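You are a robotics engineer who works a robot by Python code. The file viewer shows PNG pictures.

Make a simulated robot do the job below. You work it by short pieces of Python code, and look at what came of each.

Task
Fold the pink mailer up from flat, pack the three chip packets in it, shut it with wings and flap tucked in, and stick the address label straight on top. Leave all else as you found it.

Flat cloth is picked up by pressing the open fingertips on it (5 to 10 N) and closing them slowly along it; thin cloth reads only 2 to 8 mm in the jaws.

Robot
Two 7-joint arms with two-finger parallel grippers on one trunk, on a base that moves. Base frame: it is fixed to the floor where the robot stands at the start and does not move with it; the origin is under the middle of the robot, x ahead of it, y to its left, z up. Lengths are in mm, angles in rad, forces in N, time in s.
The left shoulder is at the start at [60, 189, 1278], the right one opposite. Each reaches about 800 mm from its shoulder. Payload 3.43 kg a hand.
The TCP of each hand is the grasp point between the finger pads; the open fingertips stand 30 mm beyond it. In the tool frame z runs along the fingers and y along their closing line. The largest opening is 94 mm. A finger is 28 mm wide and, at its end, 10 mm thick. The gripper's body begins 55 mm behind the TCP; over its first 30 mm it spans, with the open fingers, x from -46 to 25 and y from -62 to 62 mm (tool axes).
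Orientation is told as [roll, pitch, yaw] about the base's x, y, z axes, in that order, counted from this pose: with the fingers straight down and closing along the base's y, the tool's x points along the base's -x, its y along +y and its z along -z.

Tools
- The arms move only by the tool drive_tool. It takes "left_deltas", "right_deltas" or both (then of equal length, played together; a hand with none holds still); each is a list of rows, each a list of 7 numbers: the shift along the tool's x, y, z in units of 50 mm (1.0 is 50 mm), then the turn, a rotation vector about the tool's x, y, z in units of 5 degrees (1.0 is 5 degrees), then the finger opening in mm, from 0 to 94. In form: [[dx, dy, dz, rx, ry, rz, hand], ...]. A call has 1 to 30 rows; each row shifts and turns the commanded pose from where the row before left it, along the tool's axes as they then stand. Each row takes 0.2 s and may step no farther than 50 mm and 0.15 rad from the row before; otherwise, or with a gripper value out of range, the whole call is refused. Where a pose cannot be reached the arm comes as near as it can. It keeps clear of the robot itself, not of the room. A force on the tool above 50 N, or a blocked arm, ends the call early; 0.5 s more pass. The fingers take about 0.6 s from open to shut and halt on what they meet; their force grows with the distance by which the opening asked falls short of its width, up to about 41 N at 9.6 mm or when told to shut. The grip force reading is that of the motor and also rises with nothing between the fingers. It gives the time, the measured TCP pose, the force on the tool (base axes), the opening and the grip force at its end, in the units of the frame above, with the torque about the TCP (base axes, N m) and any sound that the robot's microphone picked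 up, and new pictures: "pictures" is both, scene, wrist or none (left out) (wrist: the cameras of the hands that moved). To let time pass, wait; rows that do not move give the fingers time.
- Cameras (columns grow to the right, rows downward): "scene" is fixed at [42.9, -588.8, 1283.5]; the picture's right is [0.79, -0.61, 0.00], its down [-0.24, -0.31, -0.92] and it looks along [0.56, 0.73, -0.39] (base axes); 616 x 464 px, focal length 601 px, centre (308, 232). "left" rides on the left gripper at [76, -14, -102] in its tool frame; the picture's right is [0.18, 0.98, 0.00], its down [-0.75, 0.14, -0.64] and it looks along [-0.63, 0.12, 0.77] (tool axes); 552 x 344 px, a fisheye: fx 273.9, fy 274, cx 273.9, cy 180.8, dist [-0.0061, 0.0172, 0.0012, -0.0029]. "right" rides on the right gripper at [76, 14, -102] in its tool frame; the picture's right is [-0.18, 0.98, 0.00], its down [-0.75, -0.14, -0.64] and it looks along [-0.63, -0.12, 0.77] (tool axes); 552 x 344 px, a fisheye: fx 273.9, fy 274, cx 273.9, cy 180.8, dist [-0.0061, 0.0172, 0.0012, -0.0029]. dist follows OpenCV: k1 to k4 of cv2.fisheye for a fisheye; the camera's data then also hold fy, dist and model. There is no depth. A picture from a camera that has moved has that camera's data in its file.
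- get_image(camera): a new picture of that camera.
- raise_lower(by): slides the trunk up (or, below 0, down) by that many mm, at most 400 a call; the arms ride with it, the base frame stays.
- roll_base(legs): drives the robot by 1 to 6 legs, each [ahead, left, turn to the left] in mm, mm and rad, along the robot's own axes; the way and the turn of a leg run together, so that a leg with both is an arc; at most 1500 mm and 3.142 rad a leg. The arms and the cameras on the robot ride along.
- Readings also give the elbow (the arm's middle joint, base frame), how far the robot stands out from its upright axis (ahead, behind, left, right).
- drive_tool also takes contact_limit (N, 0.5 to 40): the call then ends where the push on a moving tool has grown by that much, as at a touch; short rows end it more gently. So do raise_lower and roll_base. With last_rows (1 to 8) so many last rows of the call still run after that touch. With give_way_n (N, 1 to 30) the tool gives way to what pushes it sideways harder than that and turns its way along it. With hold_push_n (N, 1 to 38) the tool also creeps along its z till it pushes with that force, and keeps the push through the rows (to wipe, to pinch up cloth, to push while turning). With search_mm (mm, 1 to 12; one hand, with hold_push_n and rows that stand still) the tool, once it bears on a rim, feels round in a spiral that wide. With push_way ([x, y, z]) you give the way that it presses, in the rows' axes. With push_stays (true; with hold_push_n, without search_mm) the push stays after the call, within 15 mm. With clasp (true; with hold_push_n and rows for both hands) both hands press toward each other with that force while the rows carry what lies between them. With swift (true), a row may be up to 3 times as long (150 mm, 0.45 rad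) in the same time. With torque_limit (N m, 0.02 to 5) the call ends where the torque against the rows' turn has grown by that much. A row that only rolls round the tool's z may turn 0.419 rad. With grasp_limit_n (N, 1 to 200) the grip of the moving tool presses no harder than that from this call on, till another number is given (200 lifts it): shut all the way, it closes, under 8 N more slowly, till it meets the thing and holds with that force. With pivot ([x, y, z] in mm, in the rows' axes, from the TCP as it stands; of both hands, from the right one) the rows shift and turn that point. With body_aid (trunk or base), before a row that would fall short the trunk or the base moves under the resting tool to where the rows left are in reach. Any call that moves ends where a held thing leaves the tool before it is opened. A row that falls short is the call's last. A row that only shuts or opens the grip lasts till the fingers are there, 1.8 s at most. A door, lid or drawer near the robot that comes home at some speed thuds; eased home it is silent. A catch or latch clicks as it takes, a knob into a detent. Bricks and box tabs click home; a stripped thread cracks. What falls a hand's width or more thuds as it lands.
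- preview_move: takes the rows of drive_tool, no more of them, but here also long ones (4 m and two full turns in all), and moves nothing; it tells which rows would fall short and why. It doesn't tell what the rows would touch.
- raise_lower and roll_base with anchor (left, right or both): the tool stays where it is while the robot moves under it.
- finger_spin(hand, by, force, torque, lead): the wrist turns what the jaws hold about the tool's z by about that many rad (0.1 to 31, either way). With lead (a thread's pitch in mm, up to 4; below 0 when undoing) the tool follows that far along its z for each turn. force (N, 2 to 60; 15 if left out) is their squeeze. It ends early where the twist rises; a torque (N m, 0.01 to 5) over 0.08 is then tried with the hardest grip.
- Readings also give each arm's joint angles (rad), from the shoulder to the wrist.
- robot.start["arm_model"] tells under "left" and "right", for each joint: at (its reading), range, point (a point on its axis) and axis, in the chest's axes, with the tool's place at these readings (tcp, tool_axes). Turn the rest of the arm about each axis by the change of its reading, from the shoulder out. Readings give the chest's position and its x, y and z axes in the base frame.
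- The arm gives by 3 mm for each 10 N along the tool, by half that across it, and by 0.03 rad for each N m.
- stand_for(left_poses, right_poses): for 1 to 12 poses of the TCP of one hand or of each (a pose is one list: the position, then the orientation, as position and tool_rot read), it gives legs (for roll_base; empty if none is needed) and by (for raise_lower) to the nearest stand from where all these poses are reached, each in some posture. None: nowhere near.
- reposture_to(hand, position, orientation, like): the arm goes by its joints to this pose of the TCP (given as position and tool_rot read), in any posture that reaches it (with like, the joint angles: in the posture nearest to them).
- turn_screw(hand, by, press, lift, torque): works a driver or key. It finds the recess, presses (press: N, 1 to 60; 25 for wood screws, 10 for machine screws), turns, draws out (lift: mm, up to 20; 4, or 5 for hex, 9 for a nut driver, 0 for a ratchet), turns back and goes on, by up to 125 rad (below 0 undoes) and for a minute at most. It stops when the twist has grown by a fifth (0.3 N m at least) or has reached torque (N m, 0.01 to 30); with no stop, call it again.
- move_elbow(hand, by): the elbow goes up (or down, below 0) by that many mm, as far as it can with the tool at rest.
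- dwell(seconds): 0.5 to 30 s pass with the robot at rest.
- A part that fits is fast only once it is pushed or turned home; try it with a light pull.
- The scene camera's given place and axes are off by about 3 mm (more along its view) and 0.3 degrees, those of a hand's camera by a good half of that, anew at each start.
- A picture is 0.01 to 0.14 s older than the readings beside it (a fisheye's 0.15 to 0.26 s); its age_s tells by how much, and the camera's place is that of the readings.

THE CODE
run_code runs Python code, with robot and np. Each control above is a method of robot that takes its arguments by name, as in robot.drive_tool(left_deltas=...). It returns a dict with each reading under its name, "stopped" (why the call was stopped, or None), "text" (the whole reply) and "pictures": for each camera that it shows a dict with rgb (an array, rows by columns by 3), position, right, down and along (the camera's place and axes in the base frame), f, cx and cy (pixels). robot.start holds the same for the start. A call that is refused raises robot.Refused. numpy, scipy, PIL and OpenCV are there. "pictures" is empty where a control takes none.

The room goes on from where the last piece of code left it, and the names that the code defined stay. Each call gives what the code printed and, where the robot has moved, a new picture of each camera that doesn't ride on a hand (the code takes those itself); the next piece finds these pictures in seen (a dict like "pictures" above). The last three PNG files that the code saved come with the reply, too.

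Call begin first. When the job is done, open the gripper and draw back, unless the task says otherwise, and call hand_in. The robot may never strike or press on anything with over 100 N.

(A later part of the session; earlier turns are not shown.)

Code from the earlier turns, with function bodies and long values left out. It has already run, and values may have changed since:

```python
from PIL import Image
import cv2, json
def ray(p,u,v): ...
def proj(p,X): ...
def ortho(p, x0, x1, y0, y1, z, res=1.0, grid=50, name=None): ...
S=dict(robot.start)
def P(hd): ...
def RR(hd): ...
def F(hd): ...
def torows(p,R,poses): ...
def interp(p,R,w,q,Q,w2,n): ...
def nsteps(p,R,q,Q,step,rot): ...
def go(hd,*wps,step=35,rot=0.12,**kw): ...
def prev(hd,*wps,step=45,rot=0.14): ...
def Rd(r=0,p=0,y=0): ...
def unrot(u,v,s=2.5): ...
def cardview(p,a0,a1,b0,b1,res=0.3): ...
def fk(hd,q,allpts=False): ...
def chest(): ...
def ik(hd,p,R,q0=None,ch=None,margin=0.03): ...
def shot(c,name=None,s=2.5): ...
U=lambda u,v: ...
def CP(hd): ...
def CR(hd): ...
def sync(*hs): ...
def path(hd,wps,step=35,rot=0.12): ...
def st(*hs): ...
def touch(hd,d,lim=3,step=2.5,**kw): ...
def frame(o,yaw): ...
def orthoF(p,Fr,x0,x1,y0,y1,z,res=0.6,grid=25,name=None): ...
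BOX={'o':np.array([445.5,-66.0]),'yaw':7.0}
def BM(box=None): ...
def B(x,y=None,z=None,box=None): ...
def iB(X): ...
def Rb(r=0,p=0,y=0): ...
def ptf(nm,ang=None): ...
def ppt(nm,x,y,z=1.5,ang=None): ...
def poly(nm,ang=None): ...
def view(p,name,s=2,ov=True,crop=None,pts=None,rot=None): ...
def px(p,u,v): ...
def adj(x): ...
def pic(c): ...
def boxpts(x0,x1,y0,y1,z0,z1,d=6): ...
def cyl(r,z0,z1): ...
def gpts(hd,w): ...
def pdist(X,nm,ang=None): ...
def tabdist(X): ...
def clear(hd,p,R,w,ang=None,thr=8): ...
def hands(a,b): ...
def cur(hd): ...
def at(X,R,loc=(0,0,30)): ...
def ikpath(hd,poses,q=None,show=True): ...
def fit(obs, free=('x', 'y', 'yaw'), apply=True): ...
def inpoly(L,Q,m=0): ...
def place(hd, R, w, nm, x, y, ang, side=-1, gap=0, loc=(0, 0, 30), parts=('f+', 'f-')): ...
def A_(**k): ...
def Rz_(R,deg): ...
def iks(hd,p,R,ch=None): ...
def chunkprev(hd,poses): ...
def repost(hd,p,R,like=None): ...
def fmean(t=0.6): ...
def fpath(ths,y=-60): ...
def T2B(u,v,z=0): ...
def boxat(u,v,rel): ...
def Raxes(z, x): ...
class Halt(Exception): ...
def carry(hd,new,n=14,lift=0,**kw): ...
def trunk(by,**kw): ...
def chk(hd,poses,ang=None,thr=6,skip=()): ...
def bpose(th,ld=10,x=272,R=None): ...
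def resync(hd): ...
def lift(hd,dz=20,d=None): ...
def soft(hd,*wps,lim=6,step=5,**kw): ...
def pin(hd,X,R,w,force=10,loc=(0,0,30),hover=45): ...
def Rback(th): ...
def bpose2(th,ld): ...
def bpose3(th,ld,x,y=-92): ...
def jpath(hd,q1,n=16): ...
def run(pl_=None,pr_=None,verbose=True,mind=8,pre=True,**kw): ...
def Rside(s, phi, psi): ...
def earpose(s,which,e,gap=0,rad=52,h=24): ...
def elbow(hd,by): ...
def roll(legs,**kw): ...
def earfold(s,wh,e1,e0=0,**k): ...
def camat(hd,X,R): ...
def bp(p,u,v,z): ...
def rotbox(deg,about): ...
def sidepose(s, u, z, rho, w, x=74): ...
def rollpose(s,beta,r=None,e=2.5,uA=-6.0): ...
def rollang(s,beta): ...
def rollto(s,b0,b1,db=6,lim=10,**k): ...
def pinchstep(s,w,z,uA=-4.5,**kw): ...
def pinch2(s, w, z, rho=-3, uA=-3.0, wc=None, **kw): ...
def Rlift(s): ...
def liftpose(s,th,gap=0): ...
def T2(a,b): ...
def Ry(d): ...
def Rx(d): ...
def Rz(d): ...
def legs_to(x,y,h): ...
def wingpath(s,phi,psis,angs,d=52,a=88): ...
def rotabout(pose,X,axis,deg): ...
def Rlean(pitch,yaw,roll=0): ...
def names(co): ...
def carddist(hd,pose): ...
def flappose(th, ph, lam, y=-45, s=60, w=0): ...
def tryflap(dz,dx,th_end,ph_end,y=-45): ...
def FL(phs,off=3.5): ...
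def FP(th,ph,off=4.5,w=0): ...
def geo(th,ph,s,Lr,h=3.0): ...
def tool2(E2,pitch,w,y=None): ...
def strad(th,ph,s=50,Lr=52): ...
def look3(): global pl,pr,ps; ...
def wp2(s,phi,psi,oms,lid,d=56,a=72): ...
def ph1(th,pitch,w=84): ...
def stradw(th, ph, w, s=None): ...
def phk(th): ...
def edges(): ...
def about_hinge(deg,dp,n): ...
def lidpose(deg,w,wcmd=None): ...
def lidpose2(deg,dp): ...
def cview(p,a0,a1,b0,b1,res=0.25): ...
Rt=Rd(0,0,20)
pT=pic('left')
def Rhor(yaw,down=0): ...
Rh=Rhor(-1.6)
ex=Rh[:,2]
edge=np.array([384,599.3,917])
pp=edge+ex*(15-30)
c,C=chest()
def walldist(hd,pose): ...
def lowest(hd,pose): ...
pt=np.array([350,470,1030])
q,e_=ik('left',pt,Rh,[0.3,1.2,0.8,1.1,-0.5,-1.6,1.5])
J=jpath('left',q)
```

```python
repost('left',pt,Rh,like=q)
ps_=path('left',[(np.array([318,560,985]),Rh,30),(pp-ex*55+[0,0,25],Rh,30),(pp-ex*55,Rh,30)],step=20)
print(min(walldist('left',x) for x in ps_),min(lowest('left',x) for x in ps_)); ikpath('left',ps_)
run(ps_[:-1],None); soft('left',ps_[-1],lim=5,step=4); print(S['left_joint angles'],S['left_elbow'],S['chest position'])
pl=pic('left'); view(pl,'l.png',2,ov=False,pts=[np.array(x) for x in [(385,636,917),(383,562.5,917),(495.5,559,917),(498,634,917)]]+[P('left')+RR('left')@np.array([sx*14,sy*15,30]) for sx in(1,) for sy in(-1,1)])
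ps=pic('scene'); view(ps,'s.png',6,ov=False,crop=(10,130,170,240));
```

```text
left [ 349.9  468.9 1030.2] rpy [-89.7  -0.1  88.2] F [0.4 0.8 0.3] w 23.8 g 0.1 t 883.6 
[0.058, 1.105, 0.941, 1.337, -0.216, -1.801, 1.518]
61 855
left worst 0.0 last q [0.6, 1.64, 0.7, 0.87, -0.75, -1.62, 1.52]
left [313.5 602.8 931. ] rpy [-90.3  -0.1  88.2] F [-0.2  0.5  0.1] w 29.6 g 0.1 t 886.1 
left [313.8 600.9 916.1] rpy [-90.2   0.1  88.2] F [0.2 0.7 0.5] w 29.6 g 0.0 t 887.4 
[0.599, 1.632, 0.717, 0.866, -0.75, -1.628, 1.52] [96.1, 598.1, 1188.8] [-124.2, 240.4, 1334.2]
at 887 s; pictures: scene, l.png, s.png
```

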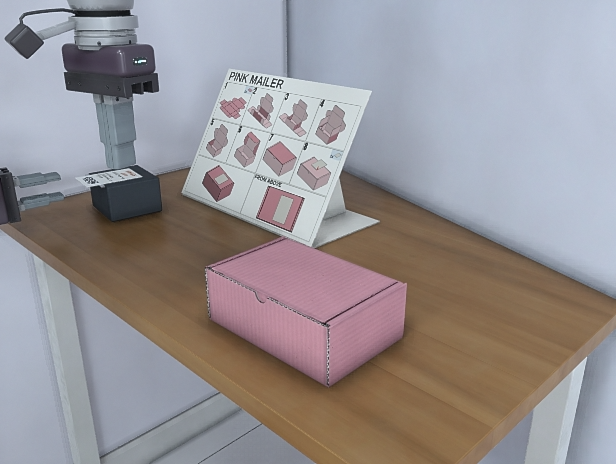

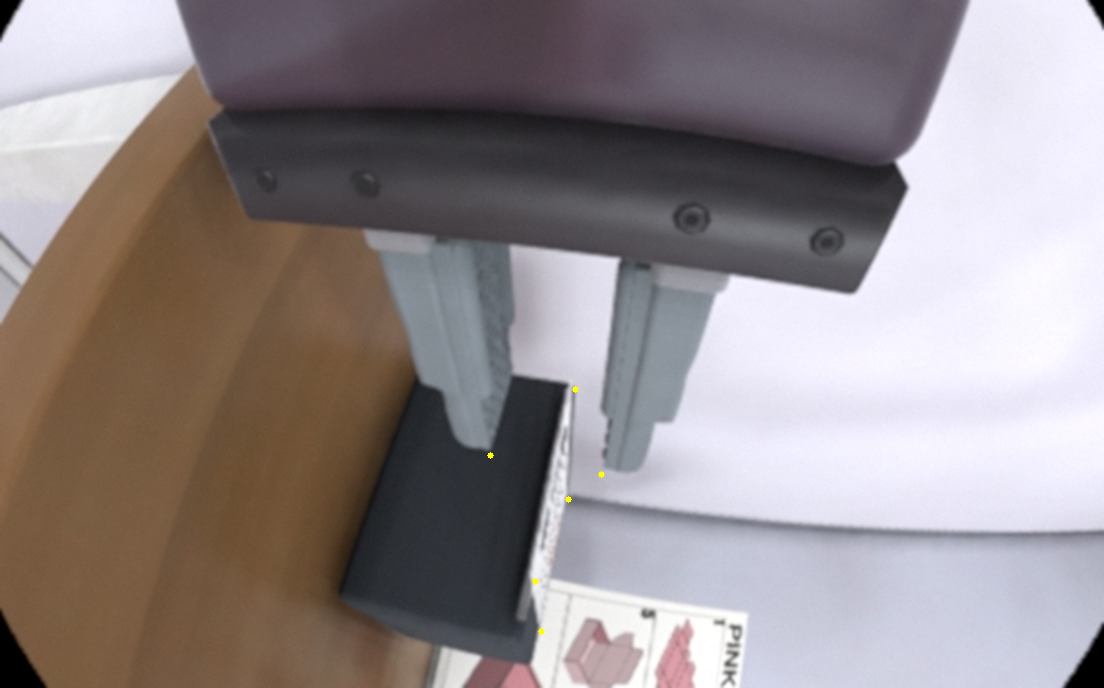

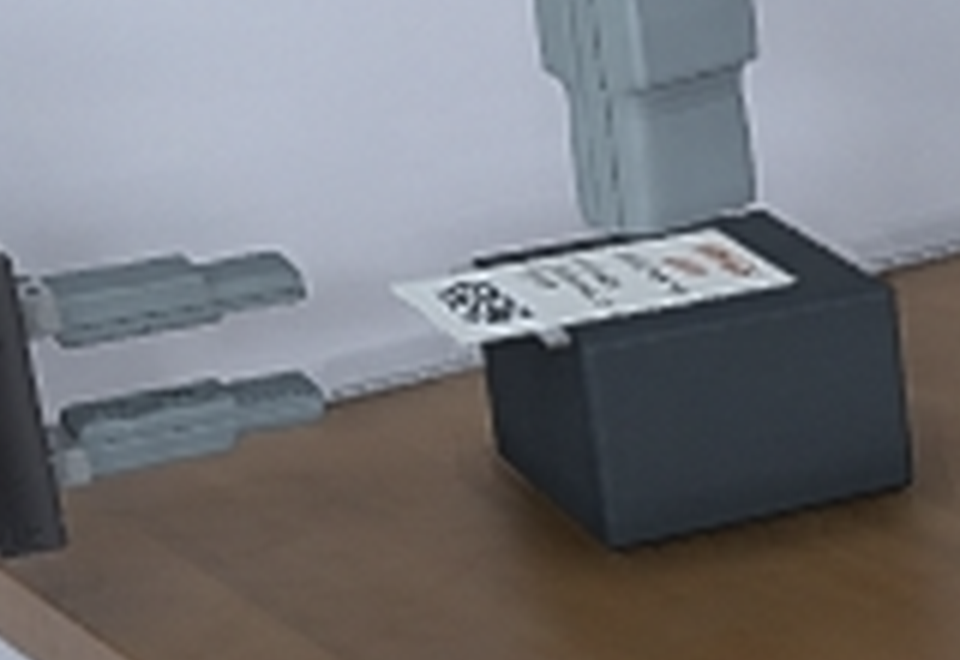

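```python
pp=np.array([383,599.5,915.4])+ex*(15-30)
soft('left',(pp-ex*25,Rh,24),(pp,Rh,24),lim=3,step=4)
pl=pic('left'); view(pl,'l.png',4,ov=False,crop=(170,100,380,344))
ps=pic('scene'); view(ps,'s.png',6,ov=False,crop=(10,130,170,240));
```

```text
left [367.5 599.  916.5] rpy [-89.8  -0.1  88.6] F [-0.4  0.2 -0.1] w 23.9 g 0.1 t 890.8
at 891 s; pictures: scene, l.png, s.png
```

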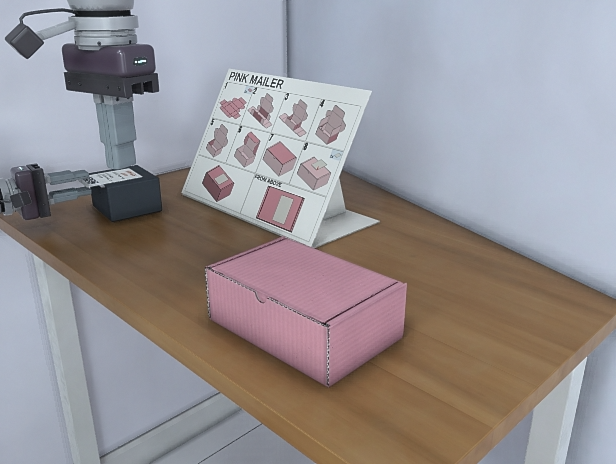

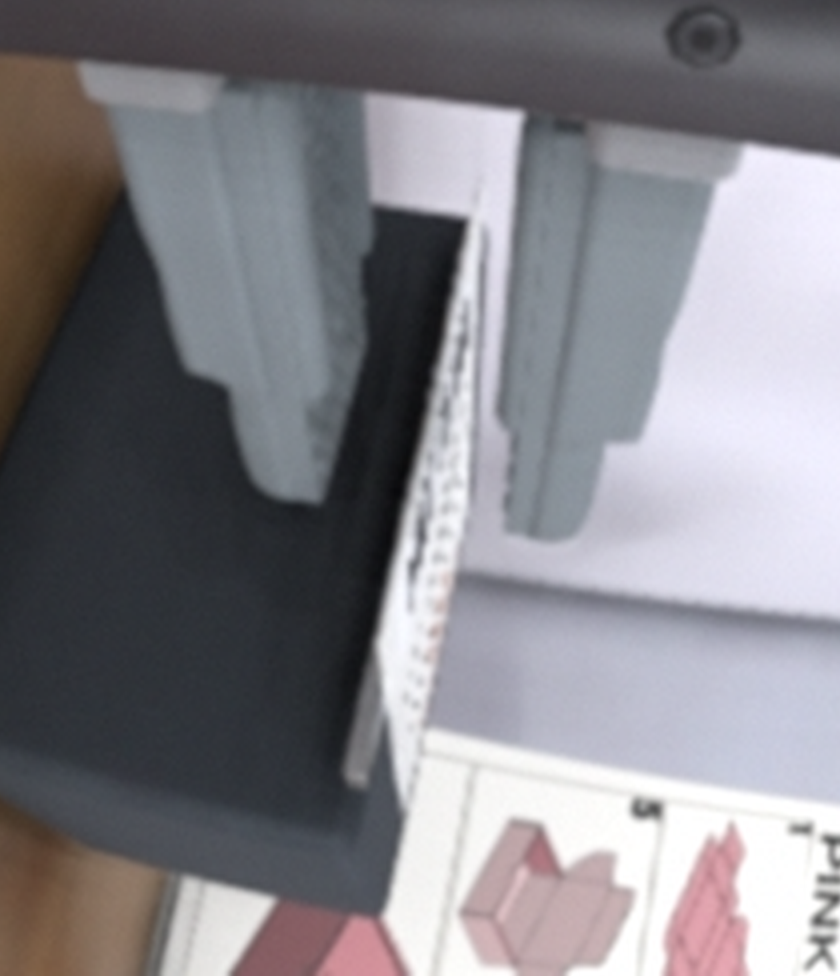

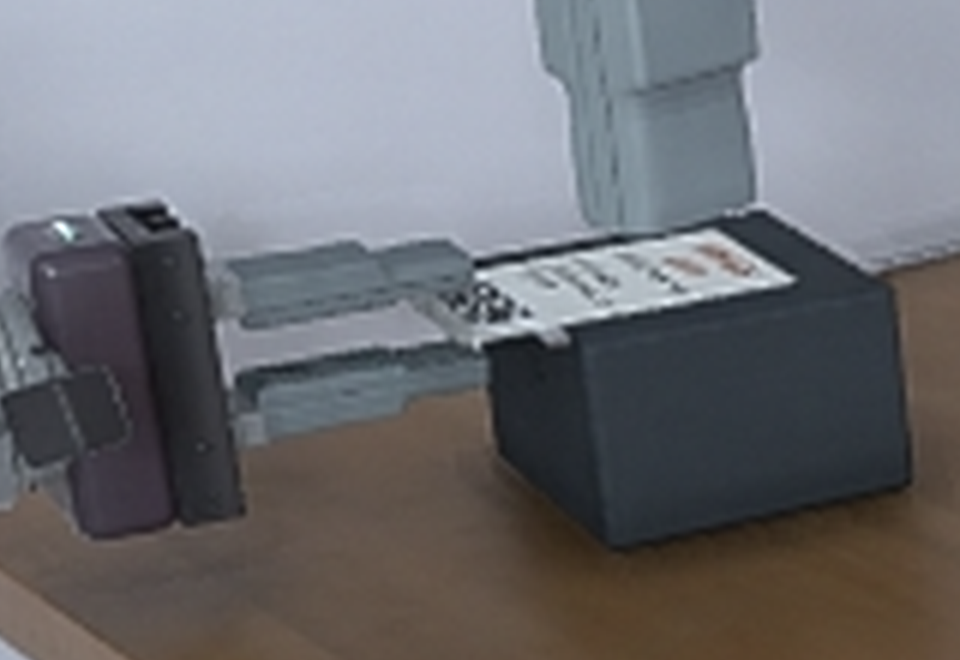

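```python
def toolhit(p,hd,u,v,ax,val):
    o,d=ray(p,*px(p,u,v)); R_=RR(hd); o=R_.T@(o-P(hd)); d=R_.T@d; return o+d*(val-o[ax])/d[ax]
print(toolhit(pl,'left',378,643,0,38),toolhit(pl,'left',480,185,0,-38),toolhit(pl,'left',403,815,0,38))
dy=toolhit(pl,'left',378,643,0,38)[1]
go('left',(CP('left')+CR('left')[:,1]*dy,None),step=1,verbose=False)
go('left',(None,None,12),(None,None,0),(None,None,0),(None,None,0),grasp_limit_n=25)
pl=pic('left'); view(pl,'l.png',4,ov=False,crop=(170,100,380,344))
ps=pic('scene'); view(ps,'s.png',6,ov=False,crop=(10,130,170,240));
```

```text
[38.   1.9 19. ] [-38.    2.3  23.3] [ 38.    1.5 129. ]
left [368.1 597.7 914.2] rpy [-90.2   0.1  88.5] F [ 0.7 -1.1  6.4] w 0.0 g 17.5 t 892.9
at 893 s; pictures: scene, l.png, s.png
```

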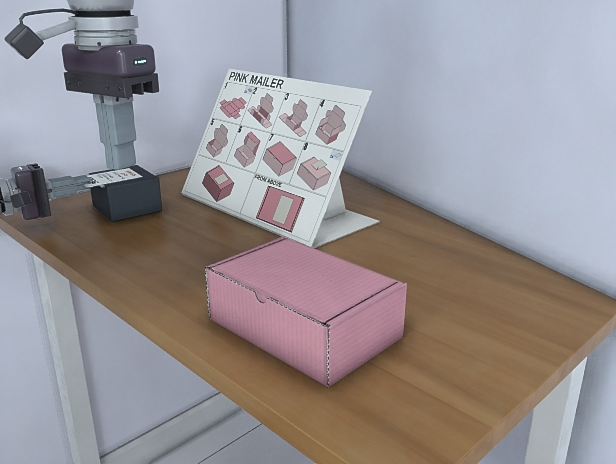

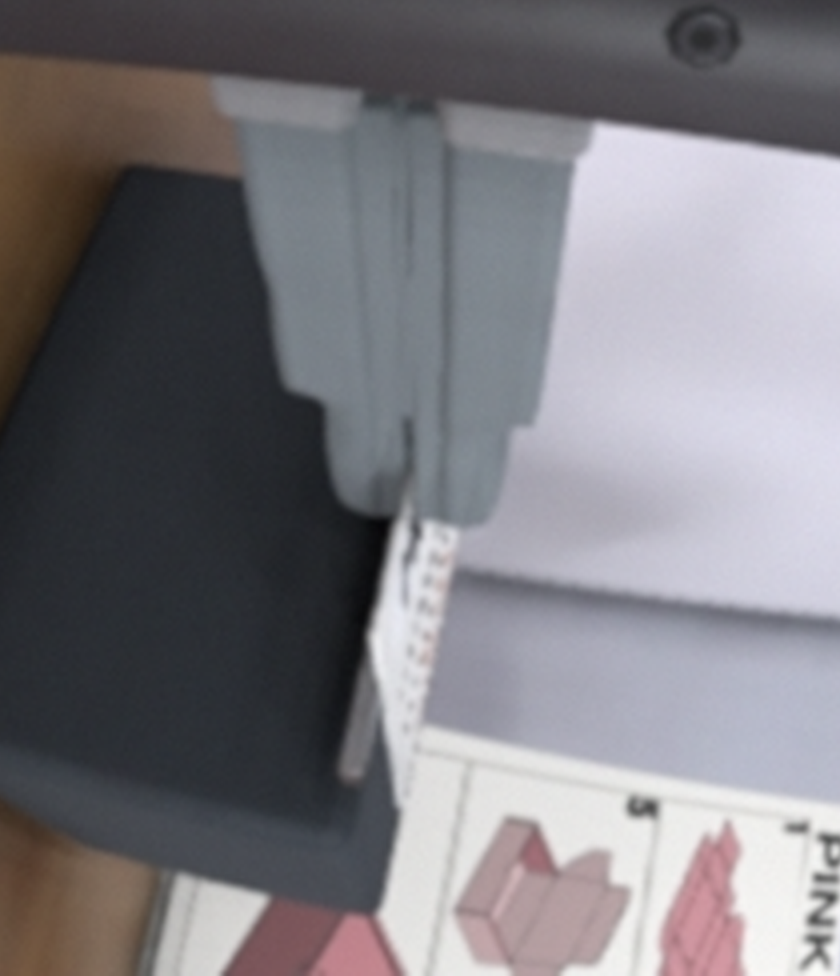

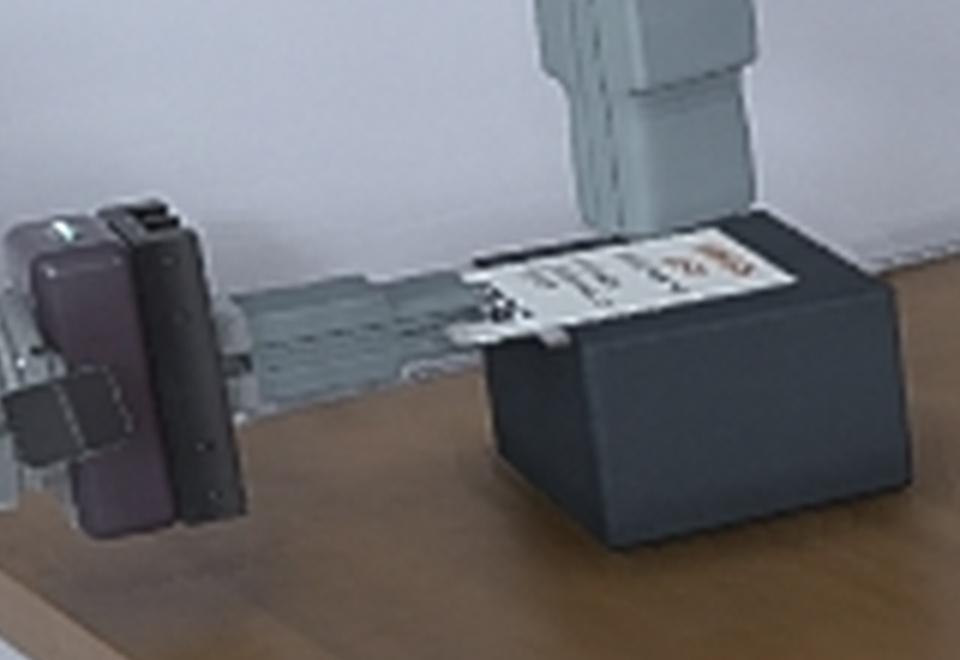

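```python
go('left',(CP('left')+[0,0,1.5],None),(None,None),step=1)
go('left',(CP('left')-ex*14+[0,0,3],None),step=1.5,contact_limit=8)
pl=pic('left'); view(pl,'l.png',4,ov=False,crop=(170,100,380,344))
ps=pic('scene'); view(ps,'s.png',6,ov=False,crop=(10,130,170,240));
```

```text
left [368.1 597.7 914.4] rpy [-90.   -0.1  88.6] F [-1.8 -0.5  4. ] w 0.0 g 17.1 t 893.6 
left [367.6 599.2 915.4] rpy [-89.8   0.   88.5] F [-1.1  0.6  0.9] w 0.0 g 16.9 t 895.1 STOP:stopped in row 5 (left hand): the force on the tool changed by as much as was asked; the c
at 895 s; pictures: scene, l.png, s.png
```

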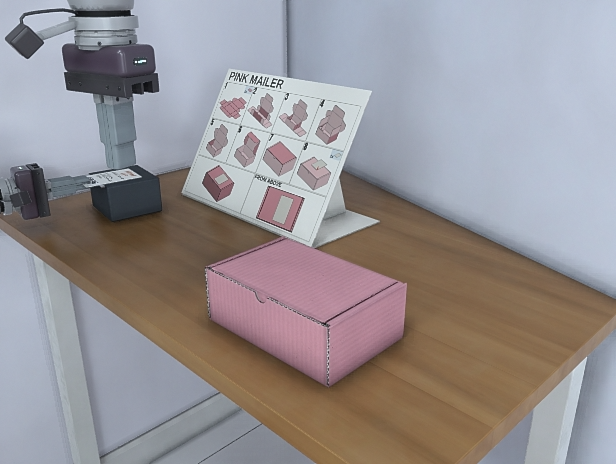

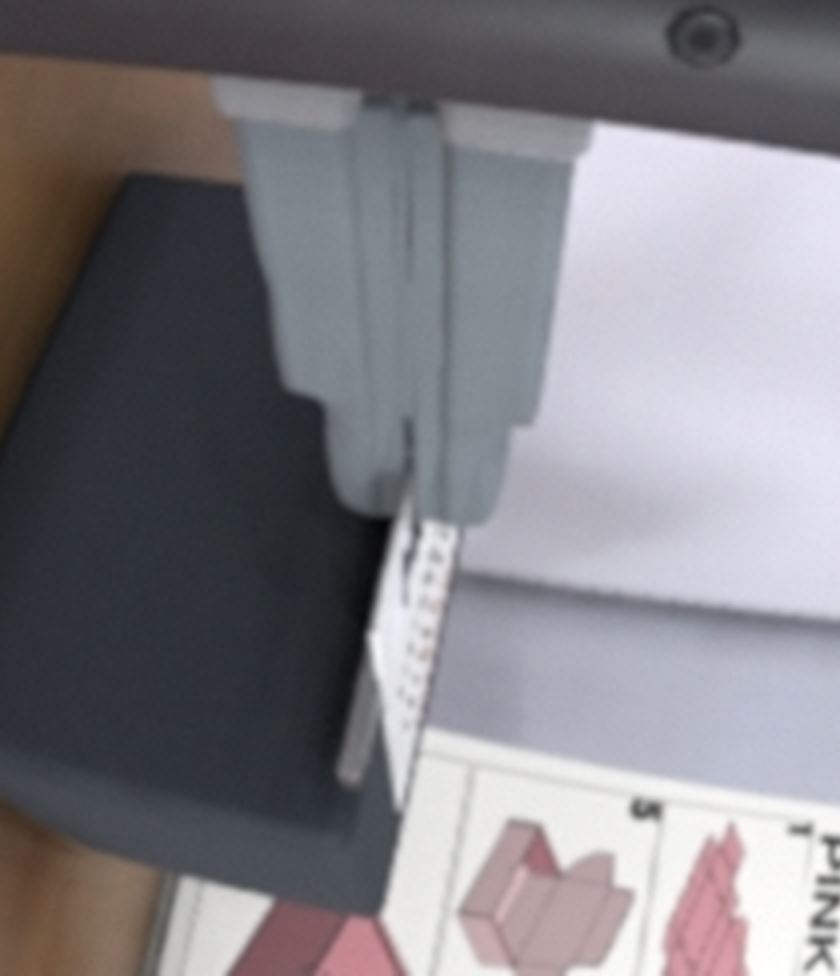

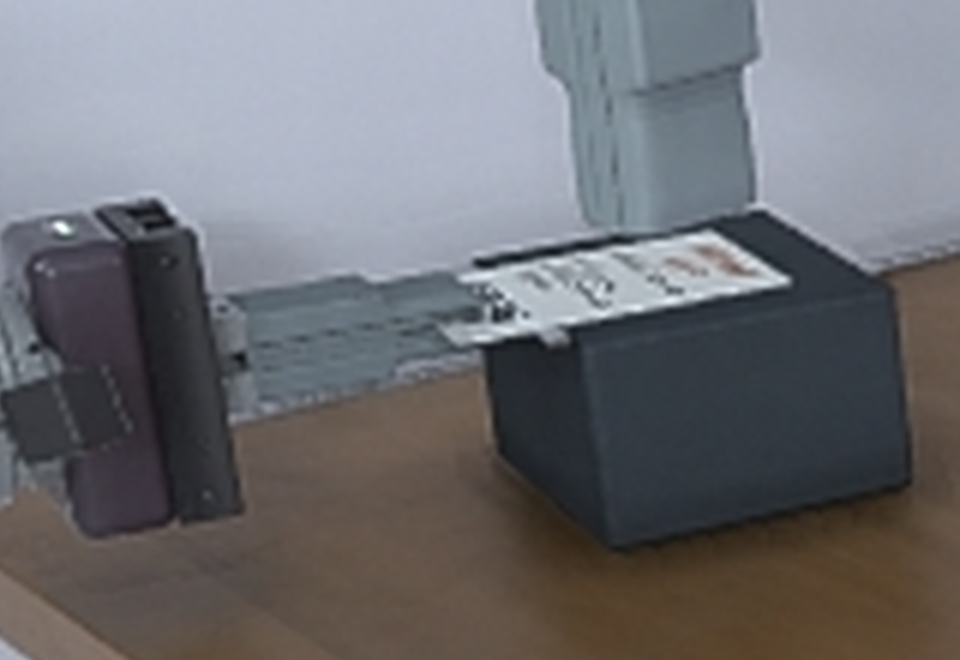

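```python
go('left',(CP('left')-ex*3+[0,0,9],None),step=1,contact_limit=8)
pl=pic('left'); view(pl,'l.png',4,ov=False,crop=(170,100,380,344))
ps=pic('scene'); view(ps,'s.png',6,ov=False,crop=(10,130,170,240));
```

```text
left [362.4 599.5 923.6] rpy [-89.7   0.   88.6] F [ 0.6  0.3 -0.8] w 0.0 g 17.2 t 897.6
at 898 s; pictures: scene, l.png, s.png
```

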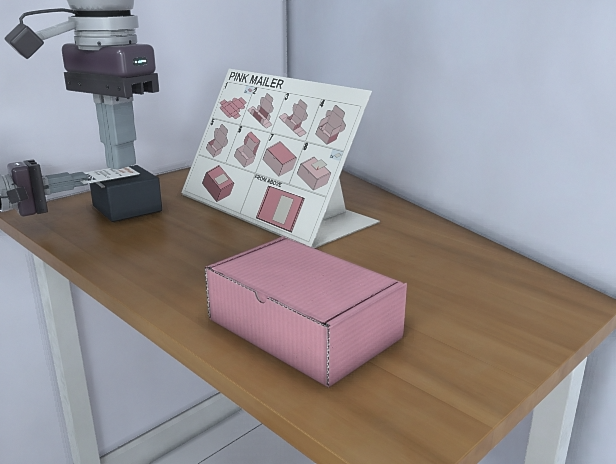

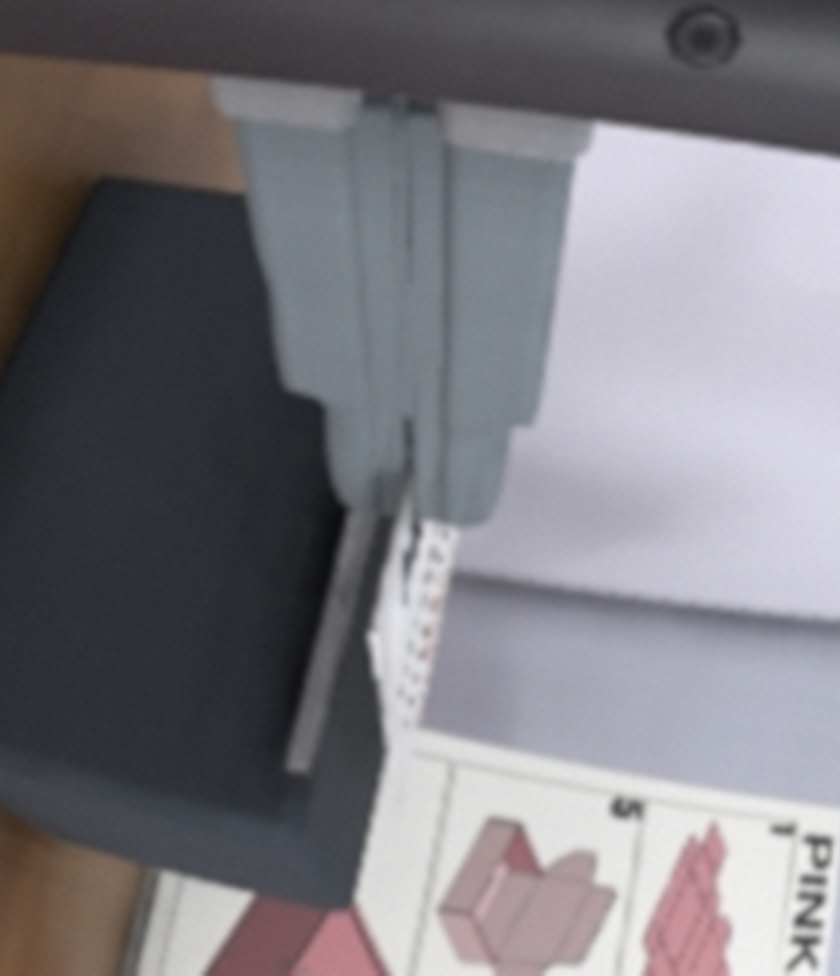

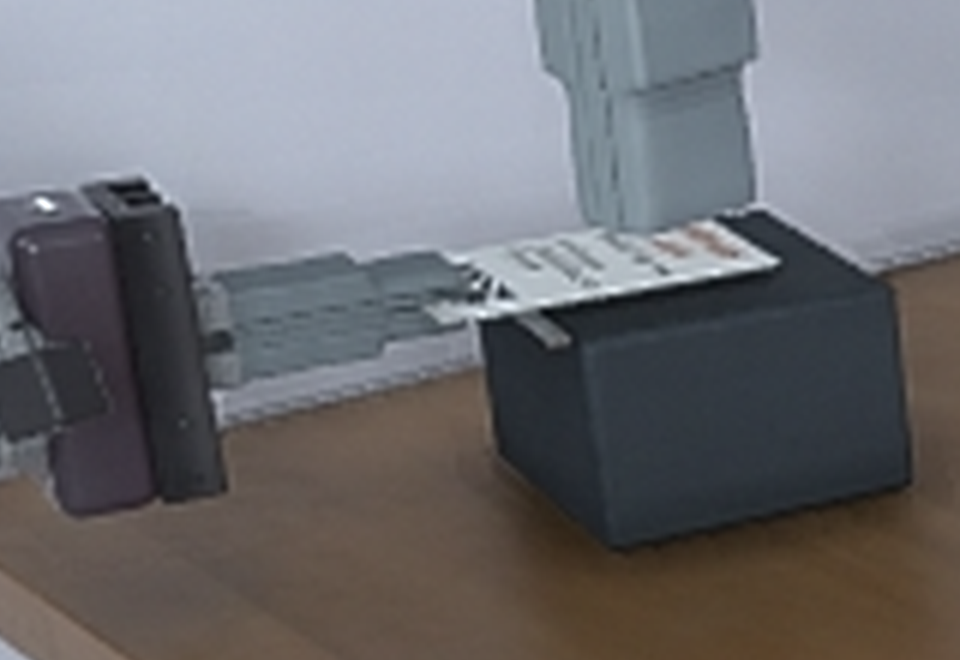

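```python
go('left',(CP('left')+[-5,0,45],None),(np.array([345,480,1000]),Rhor(3)),step=15)
roll(legs_to(-85,-40,8))
Xb=BM()[:,0]; Yb=BM()[:,1]
Rl=Rhor(BOX['yaw'],8)
def labelpose(h,dx=0,dy=0,R_=None,depth=20.):
    # far edge of the label h above the lid top; label centre at box (74,-19.4)
    R_=Rl if R_ is None else R_
    far=B(74+57+dx-1.0,-19.4+dy,85+h)
    return (far-R_@np.array([0,0,depth+114]),R_,0)
ps_=path('left',[(labelpose(70)[0]+Yb*100,Rl),labelpose(45)],step=20)
chk('left',ps_,thr=15); ikpath('left',ps_); print(min(hands(x,cur('right')) for x in ps_))
run(ps_,None); print(S['left_joint angles'],S['right_joint angles'],S['chest position'])
```

```text
left [344.2 480.3 999.2] rpy [-89.8   0.   93.2] F [-0.6 -0.4 -0.6] w 0.0 g 16.9 t 900.7 
[-85.9, -30.6, 0.118] [-82.0, -33.5, 1334.4] None
left [ 386.7  207.7 1000.1] rpy [-89.8  -0.1  93.2] F [ 0.   0.2 -0.5] w 0.0 g 16.8 t 903.0 
right [ 322.2 -199.  1119.7] rpy [-0.1  0.2 20.2] F [-1.7  0.1 -0.3] w 0.1 g 32.0 t 903.0 
left rows 14 near: []
left worst 0.0 last q [-0.87, 1.29, 0.69, 1.07, 0.92, -1.38, 1.5]
57
left [403.3 -34.3 987.3] rpy [-82.   -0.1  99.4] F [ 0.4 -0.8  0.1] w 0.0 g 16.7 t 906.9 
[-0.869, 1.283, 0.717, 1.059, 0.92, -1.384, 1.506] [0.077, 0.494, 0.223, 2.107, -0.014, 0.319, -0.293] [-82.4, -33.3, 1334.4]
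at 907 s; pictures: scene
```

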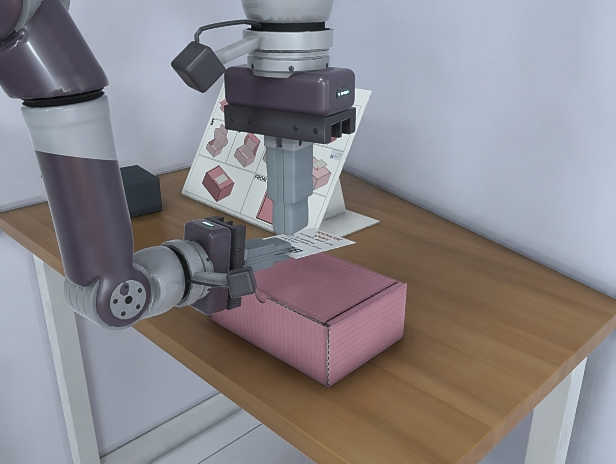

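```python
Rv=Rlean(-14,90)
ps_=path('right',[(B(60,-150,270),Rlean(-14,60),94),(B(88,-15,235),Rv,94)],step=25)
print(min(hands(cur('left'),x) for x in ps_)); ikpath('right',ps_); run(None,ps_); print(S['right_joint angles'])
pr=pic('right'); view(pr,'r.png',2,ov=False)
ps=pic('scene'); view(ps,'s.png',4,ov=False,crop=(190,170,420,400));
```

```text
39
right worst 0.0 last q [-0.28, 1.01, 0.06, 1.42, -0.14, 0.42, -1.21]
right [ 492.2  -19.9 1073.4] rpy [-13.8   0.3  99.4] F [-0.8  0.2  0.5] w 94.0 g 0.0 t 910.2 
[-0.276, 0.986, 0.093, 1.405, -0.145, 0.426, -1.213]
at 910 s; pictures: scene, r.png, s.png
```

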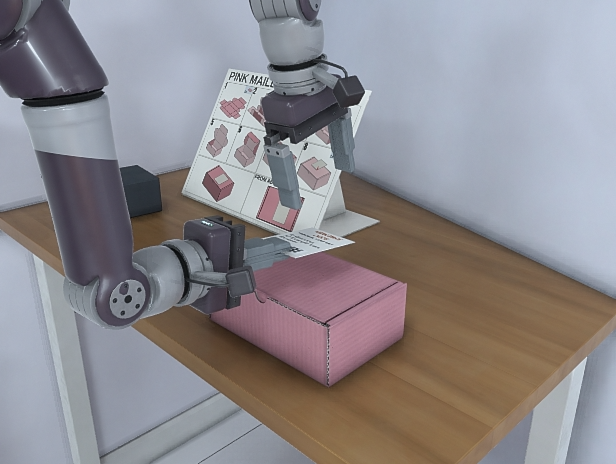

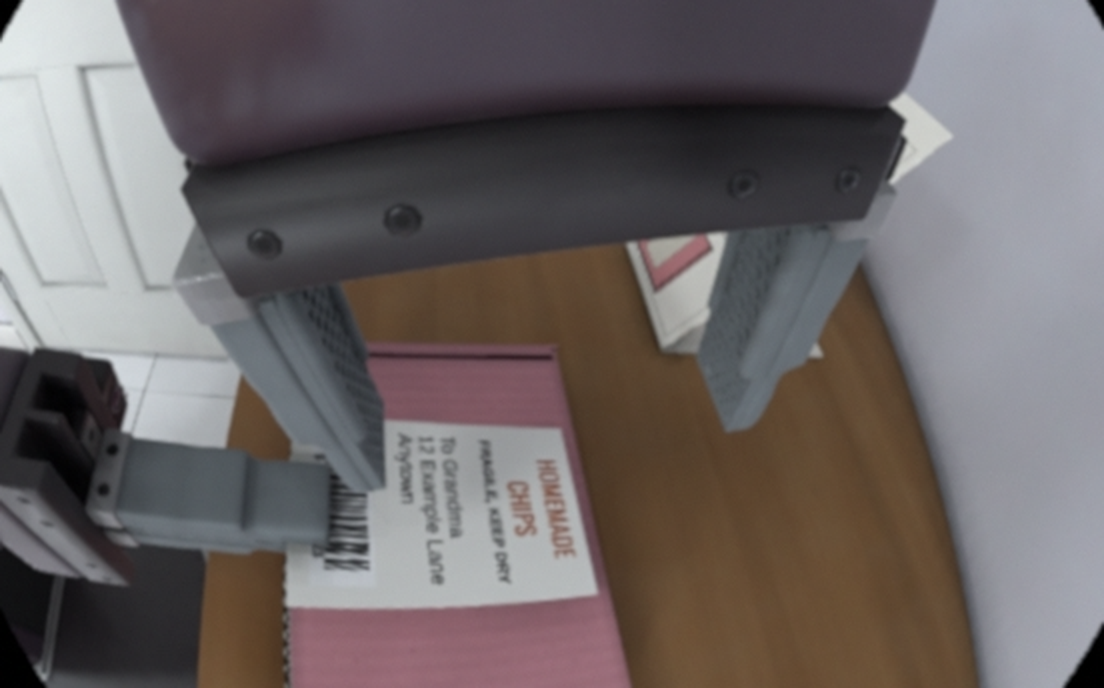

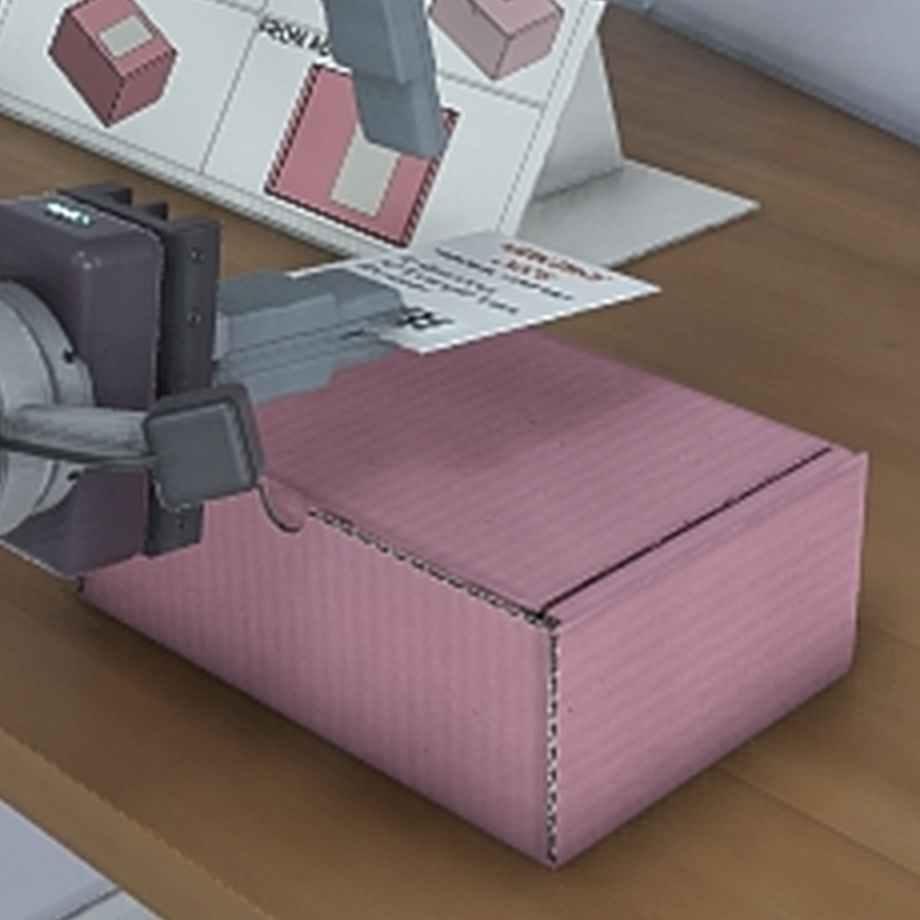

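```python
soft('left',labelpose(12),lim=3,step=5)
go('right',(B(98,-62,225),Rv,94),verbose=False)
pr=pic('right'); view(pr,'r.png',2,ov=False)
def boxortho(p,z,name,res=0.25,x0=-20,x1=170,y0=-130,y1=130):
    xs=np.arange(x1,x0,-res); ys=np.arange(y1,y0,-res); X,Y=np.meshgrid(xs,ys,indexing='ij')
    Q=B(np.stack([X,Y,np.full_like(X,z)],-1).reshape(-1,3)).reshape(X.shape+(3,))
    uv=proj(p,Q).astype(np.float32); im=np.ascontiguousarray(cv2.remap(p['rgb'],uv[...,0],uv[...,1],cv2.INTER_CUBIC))
    Image.fromarray(im).save(name); return im
im=boxortho(pr,85,'o.png')
ps=pic('scene'); view(ps,'s.png',4,ov=False,crop=(190,170,420,400));
```

```text
left [402.9 -37.4 954.7] rpy [-82.    0.1  99.4] F [ 0.  -0.3  0.3] w 0.0 g 17.2 t 912.1
at 913 s; pictures: scene, r.png, o.png, s.png
```

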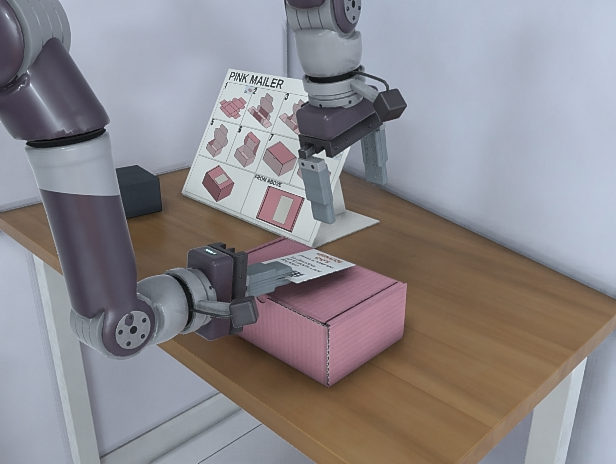

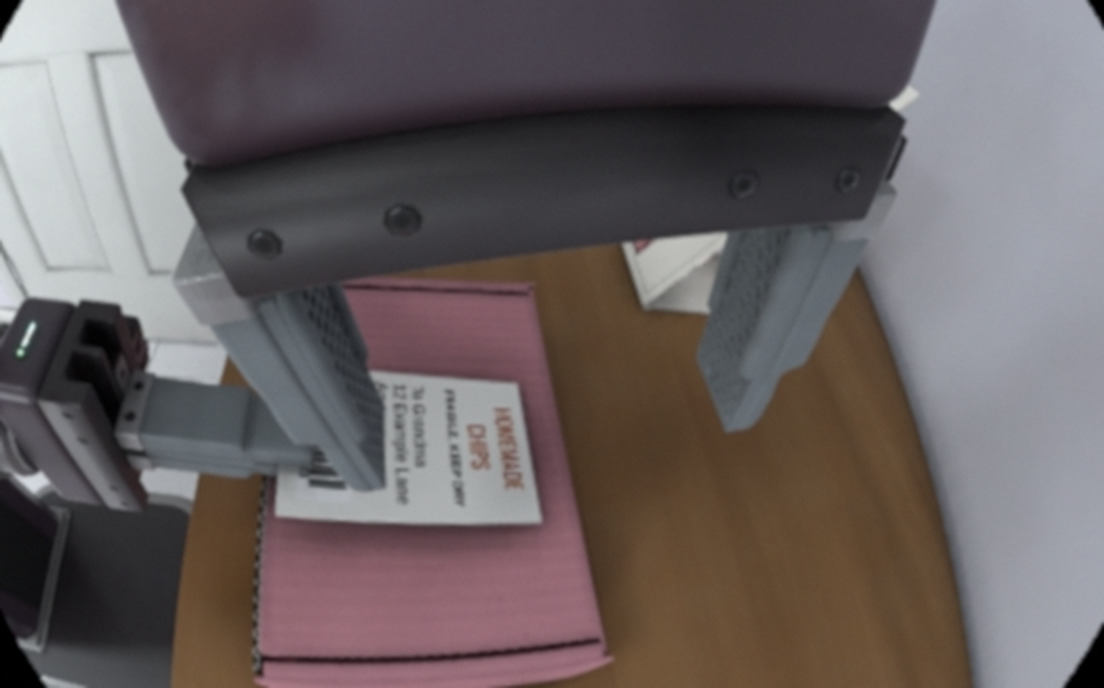

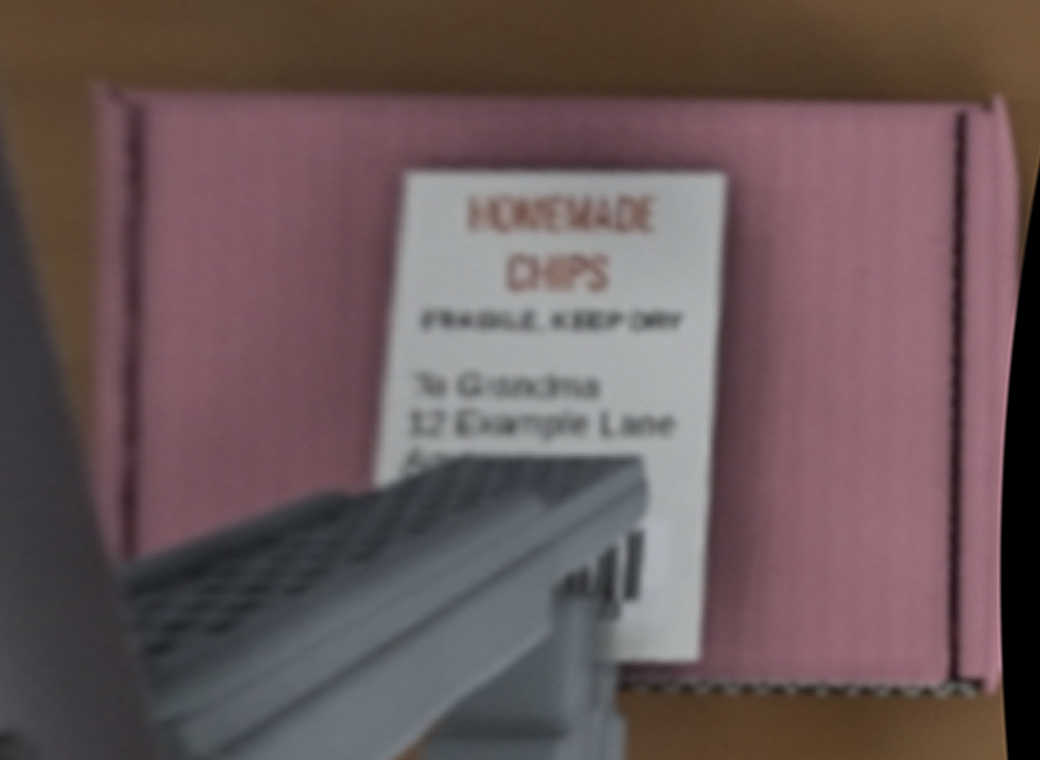

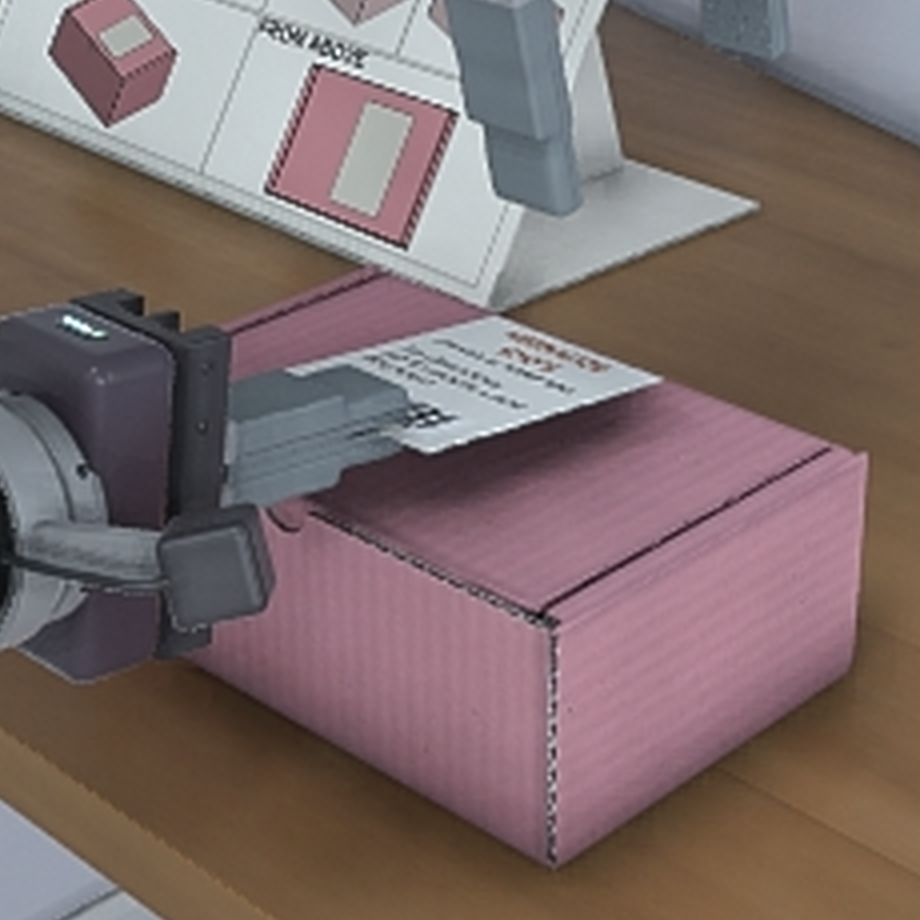

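```python
look3(); st()
view(ps,'s.png',4,ov=False,crop=(190,170,420,400))
view(pl,'l.png',2,ov=False)
view(pr,'r.png',2,ov=False)
print(iB(P('left')), iB(CP('left')), labelpose(12)[0])
```

```text
left [403.  -37.  954.8] rpy [-82.    0.1  99.4] F [1.3 0.2 0. ] w 0.0 g 17.3 t 913.1 
right [ 508.8  -62.2 1065. ] rpy [-13.9   0.1  99.4] F [-0.1  0.1  0.4] w 94.0 g 0.0 t 913.1 
[ -3.5 -17.9 116.3] [ -2.9 -19.1 115.8] [404.1 -38.4 954.1]
at 913 s; pictures: s.png, l.png, r.png
```

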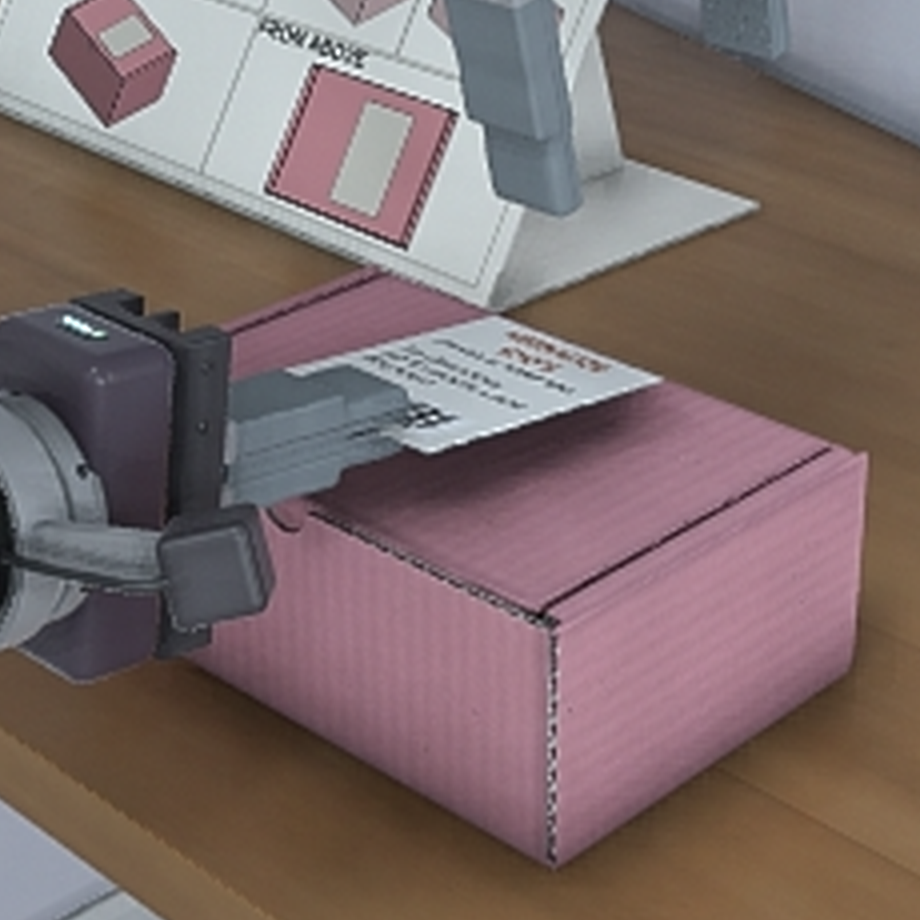

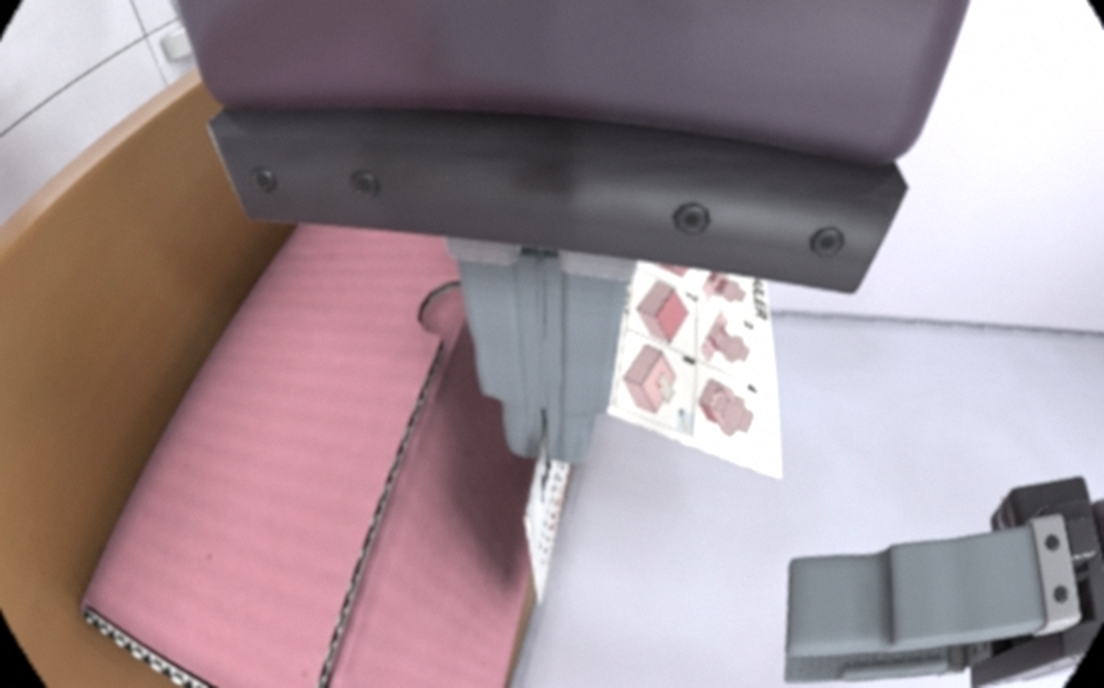

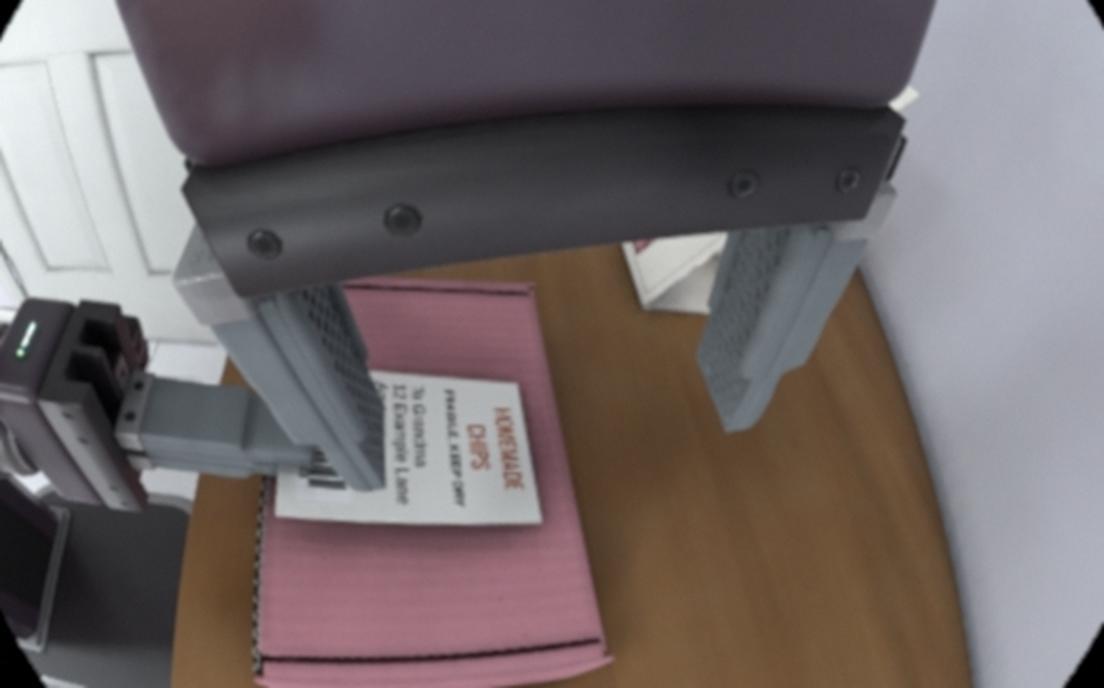

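```python
Rl=Rhor(BOX['yaw']-0.5,8)
soft('left',labelpose(4,dx=1.0),lim=2.5,step=3)
st('left')
look3()
boxortho(pr,89,'o.png')
view(ps,'s.png',4,ov=False,crop=(190,170,420,400))
view(pl,'l.png',3,ov=False,crop=(150,100,400,344))
```

```text
left [403.4 -38.3 946.2] rpy [-82.1   0.1  98.9] F [ 0.7 -0.2  0.7] w 0.0 g 17.2 t 914.2 
left [403.4 -38.3 946.2] rpy [-82.1   0.1  98.9] F [ 0.7 -0.2  0.7] w 0.0 g 17.2 t 914.2
at 914 s; pictures: scene, o.png, s.png, l.png
```

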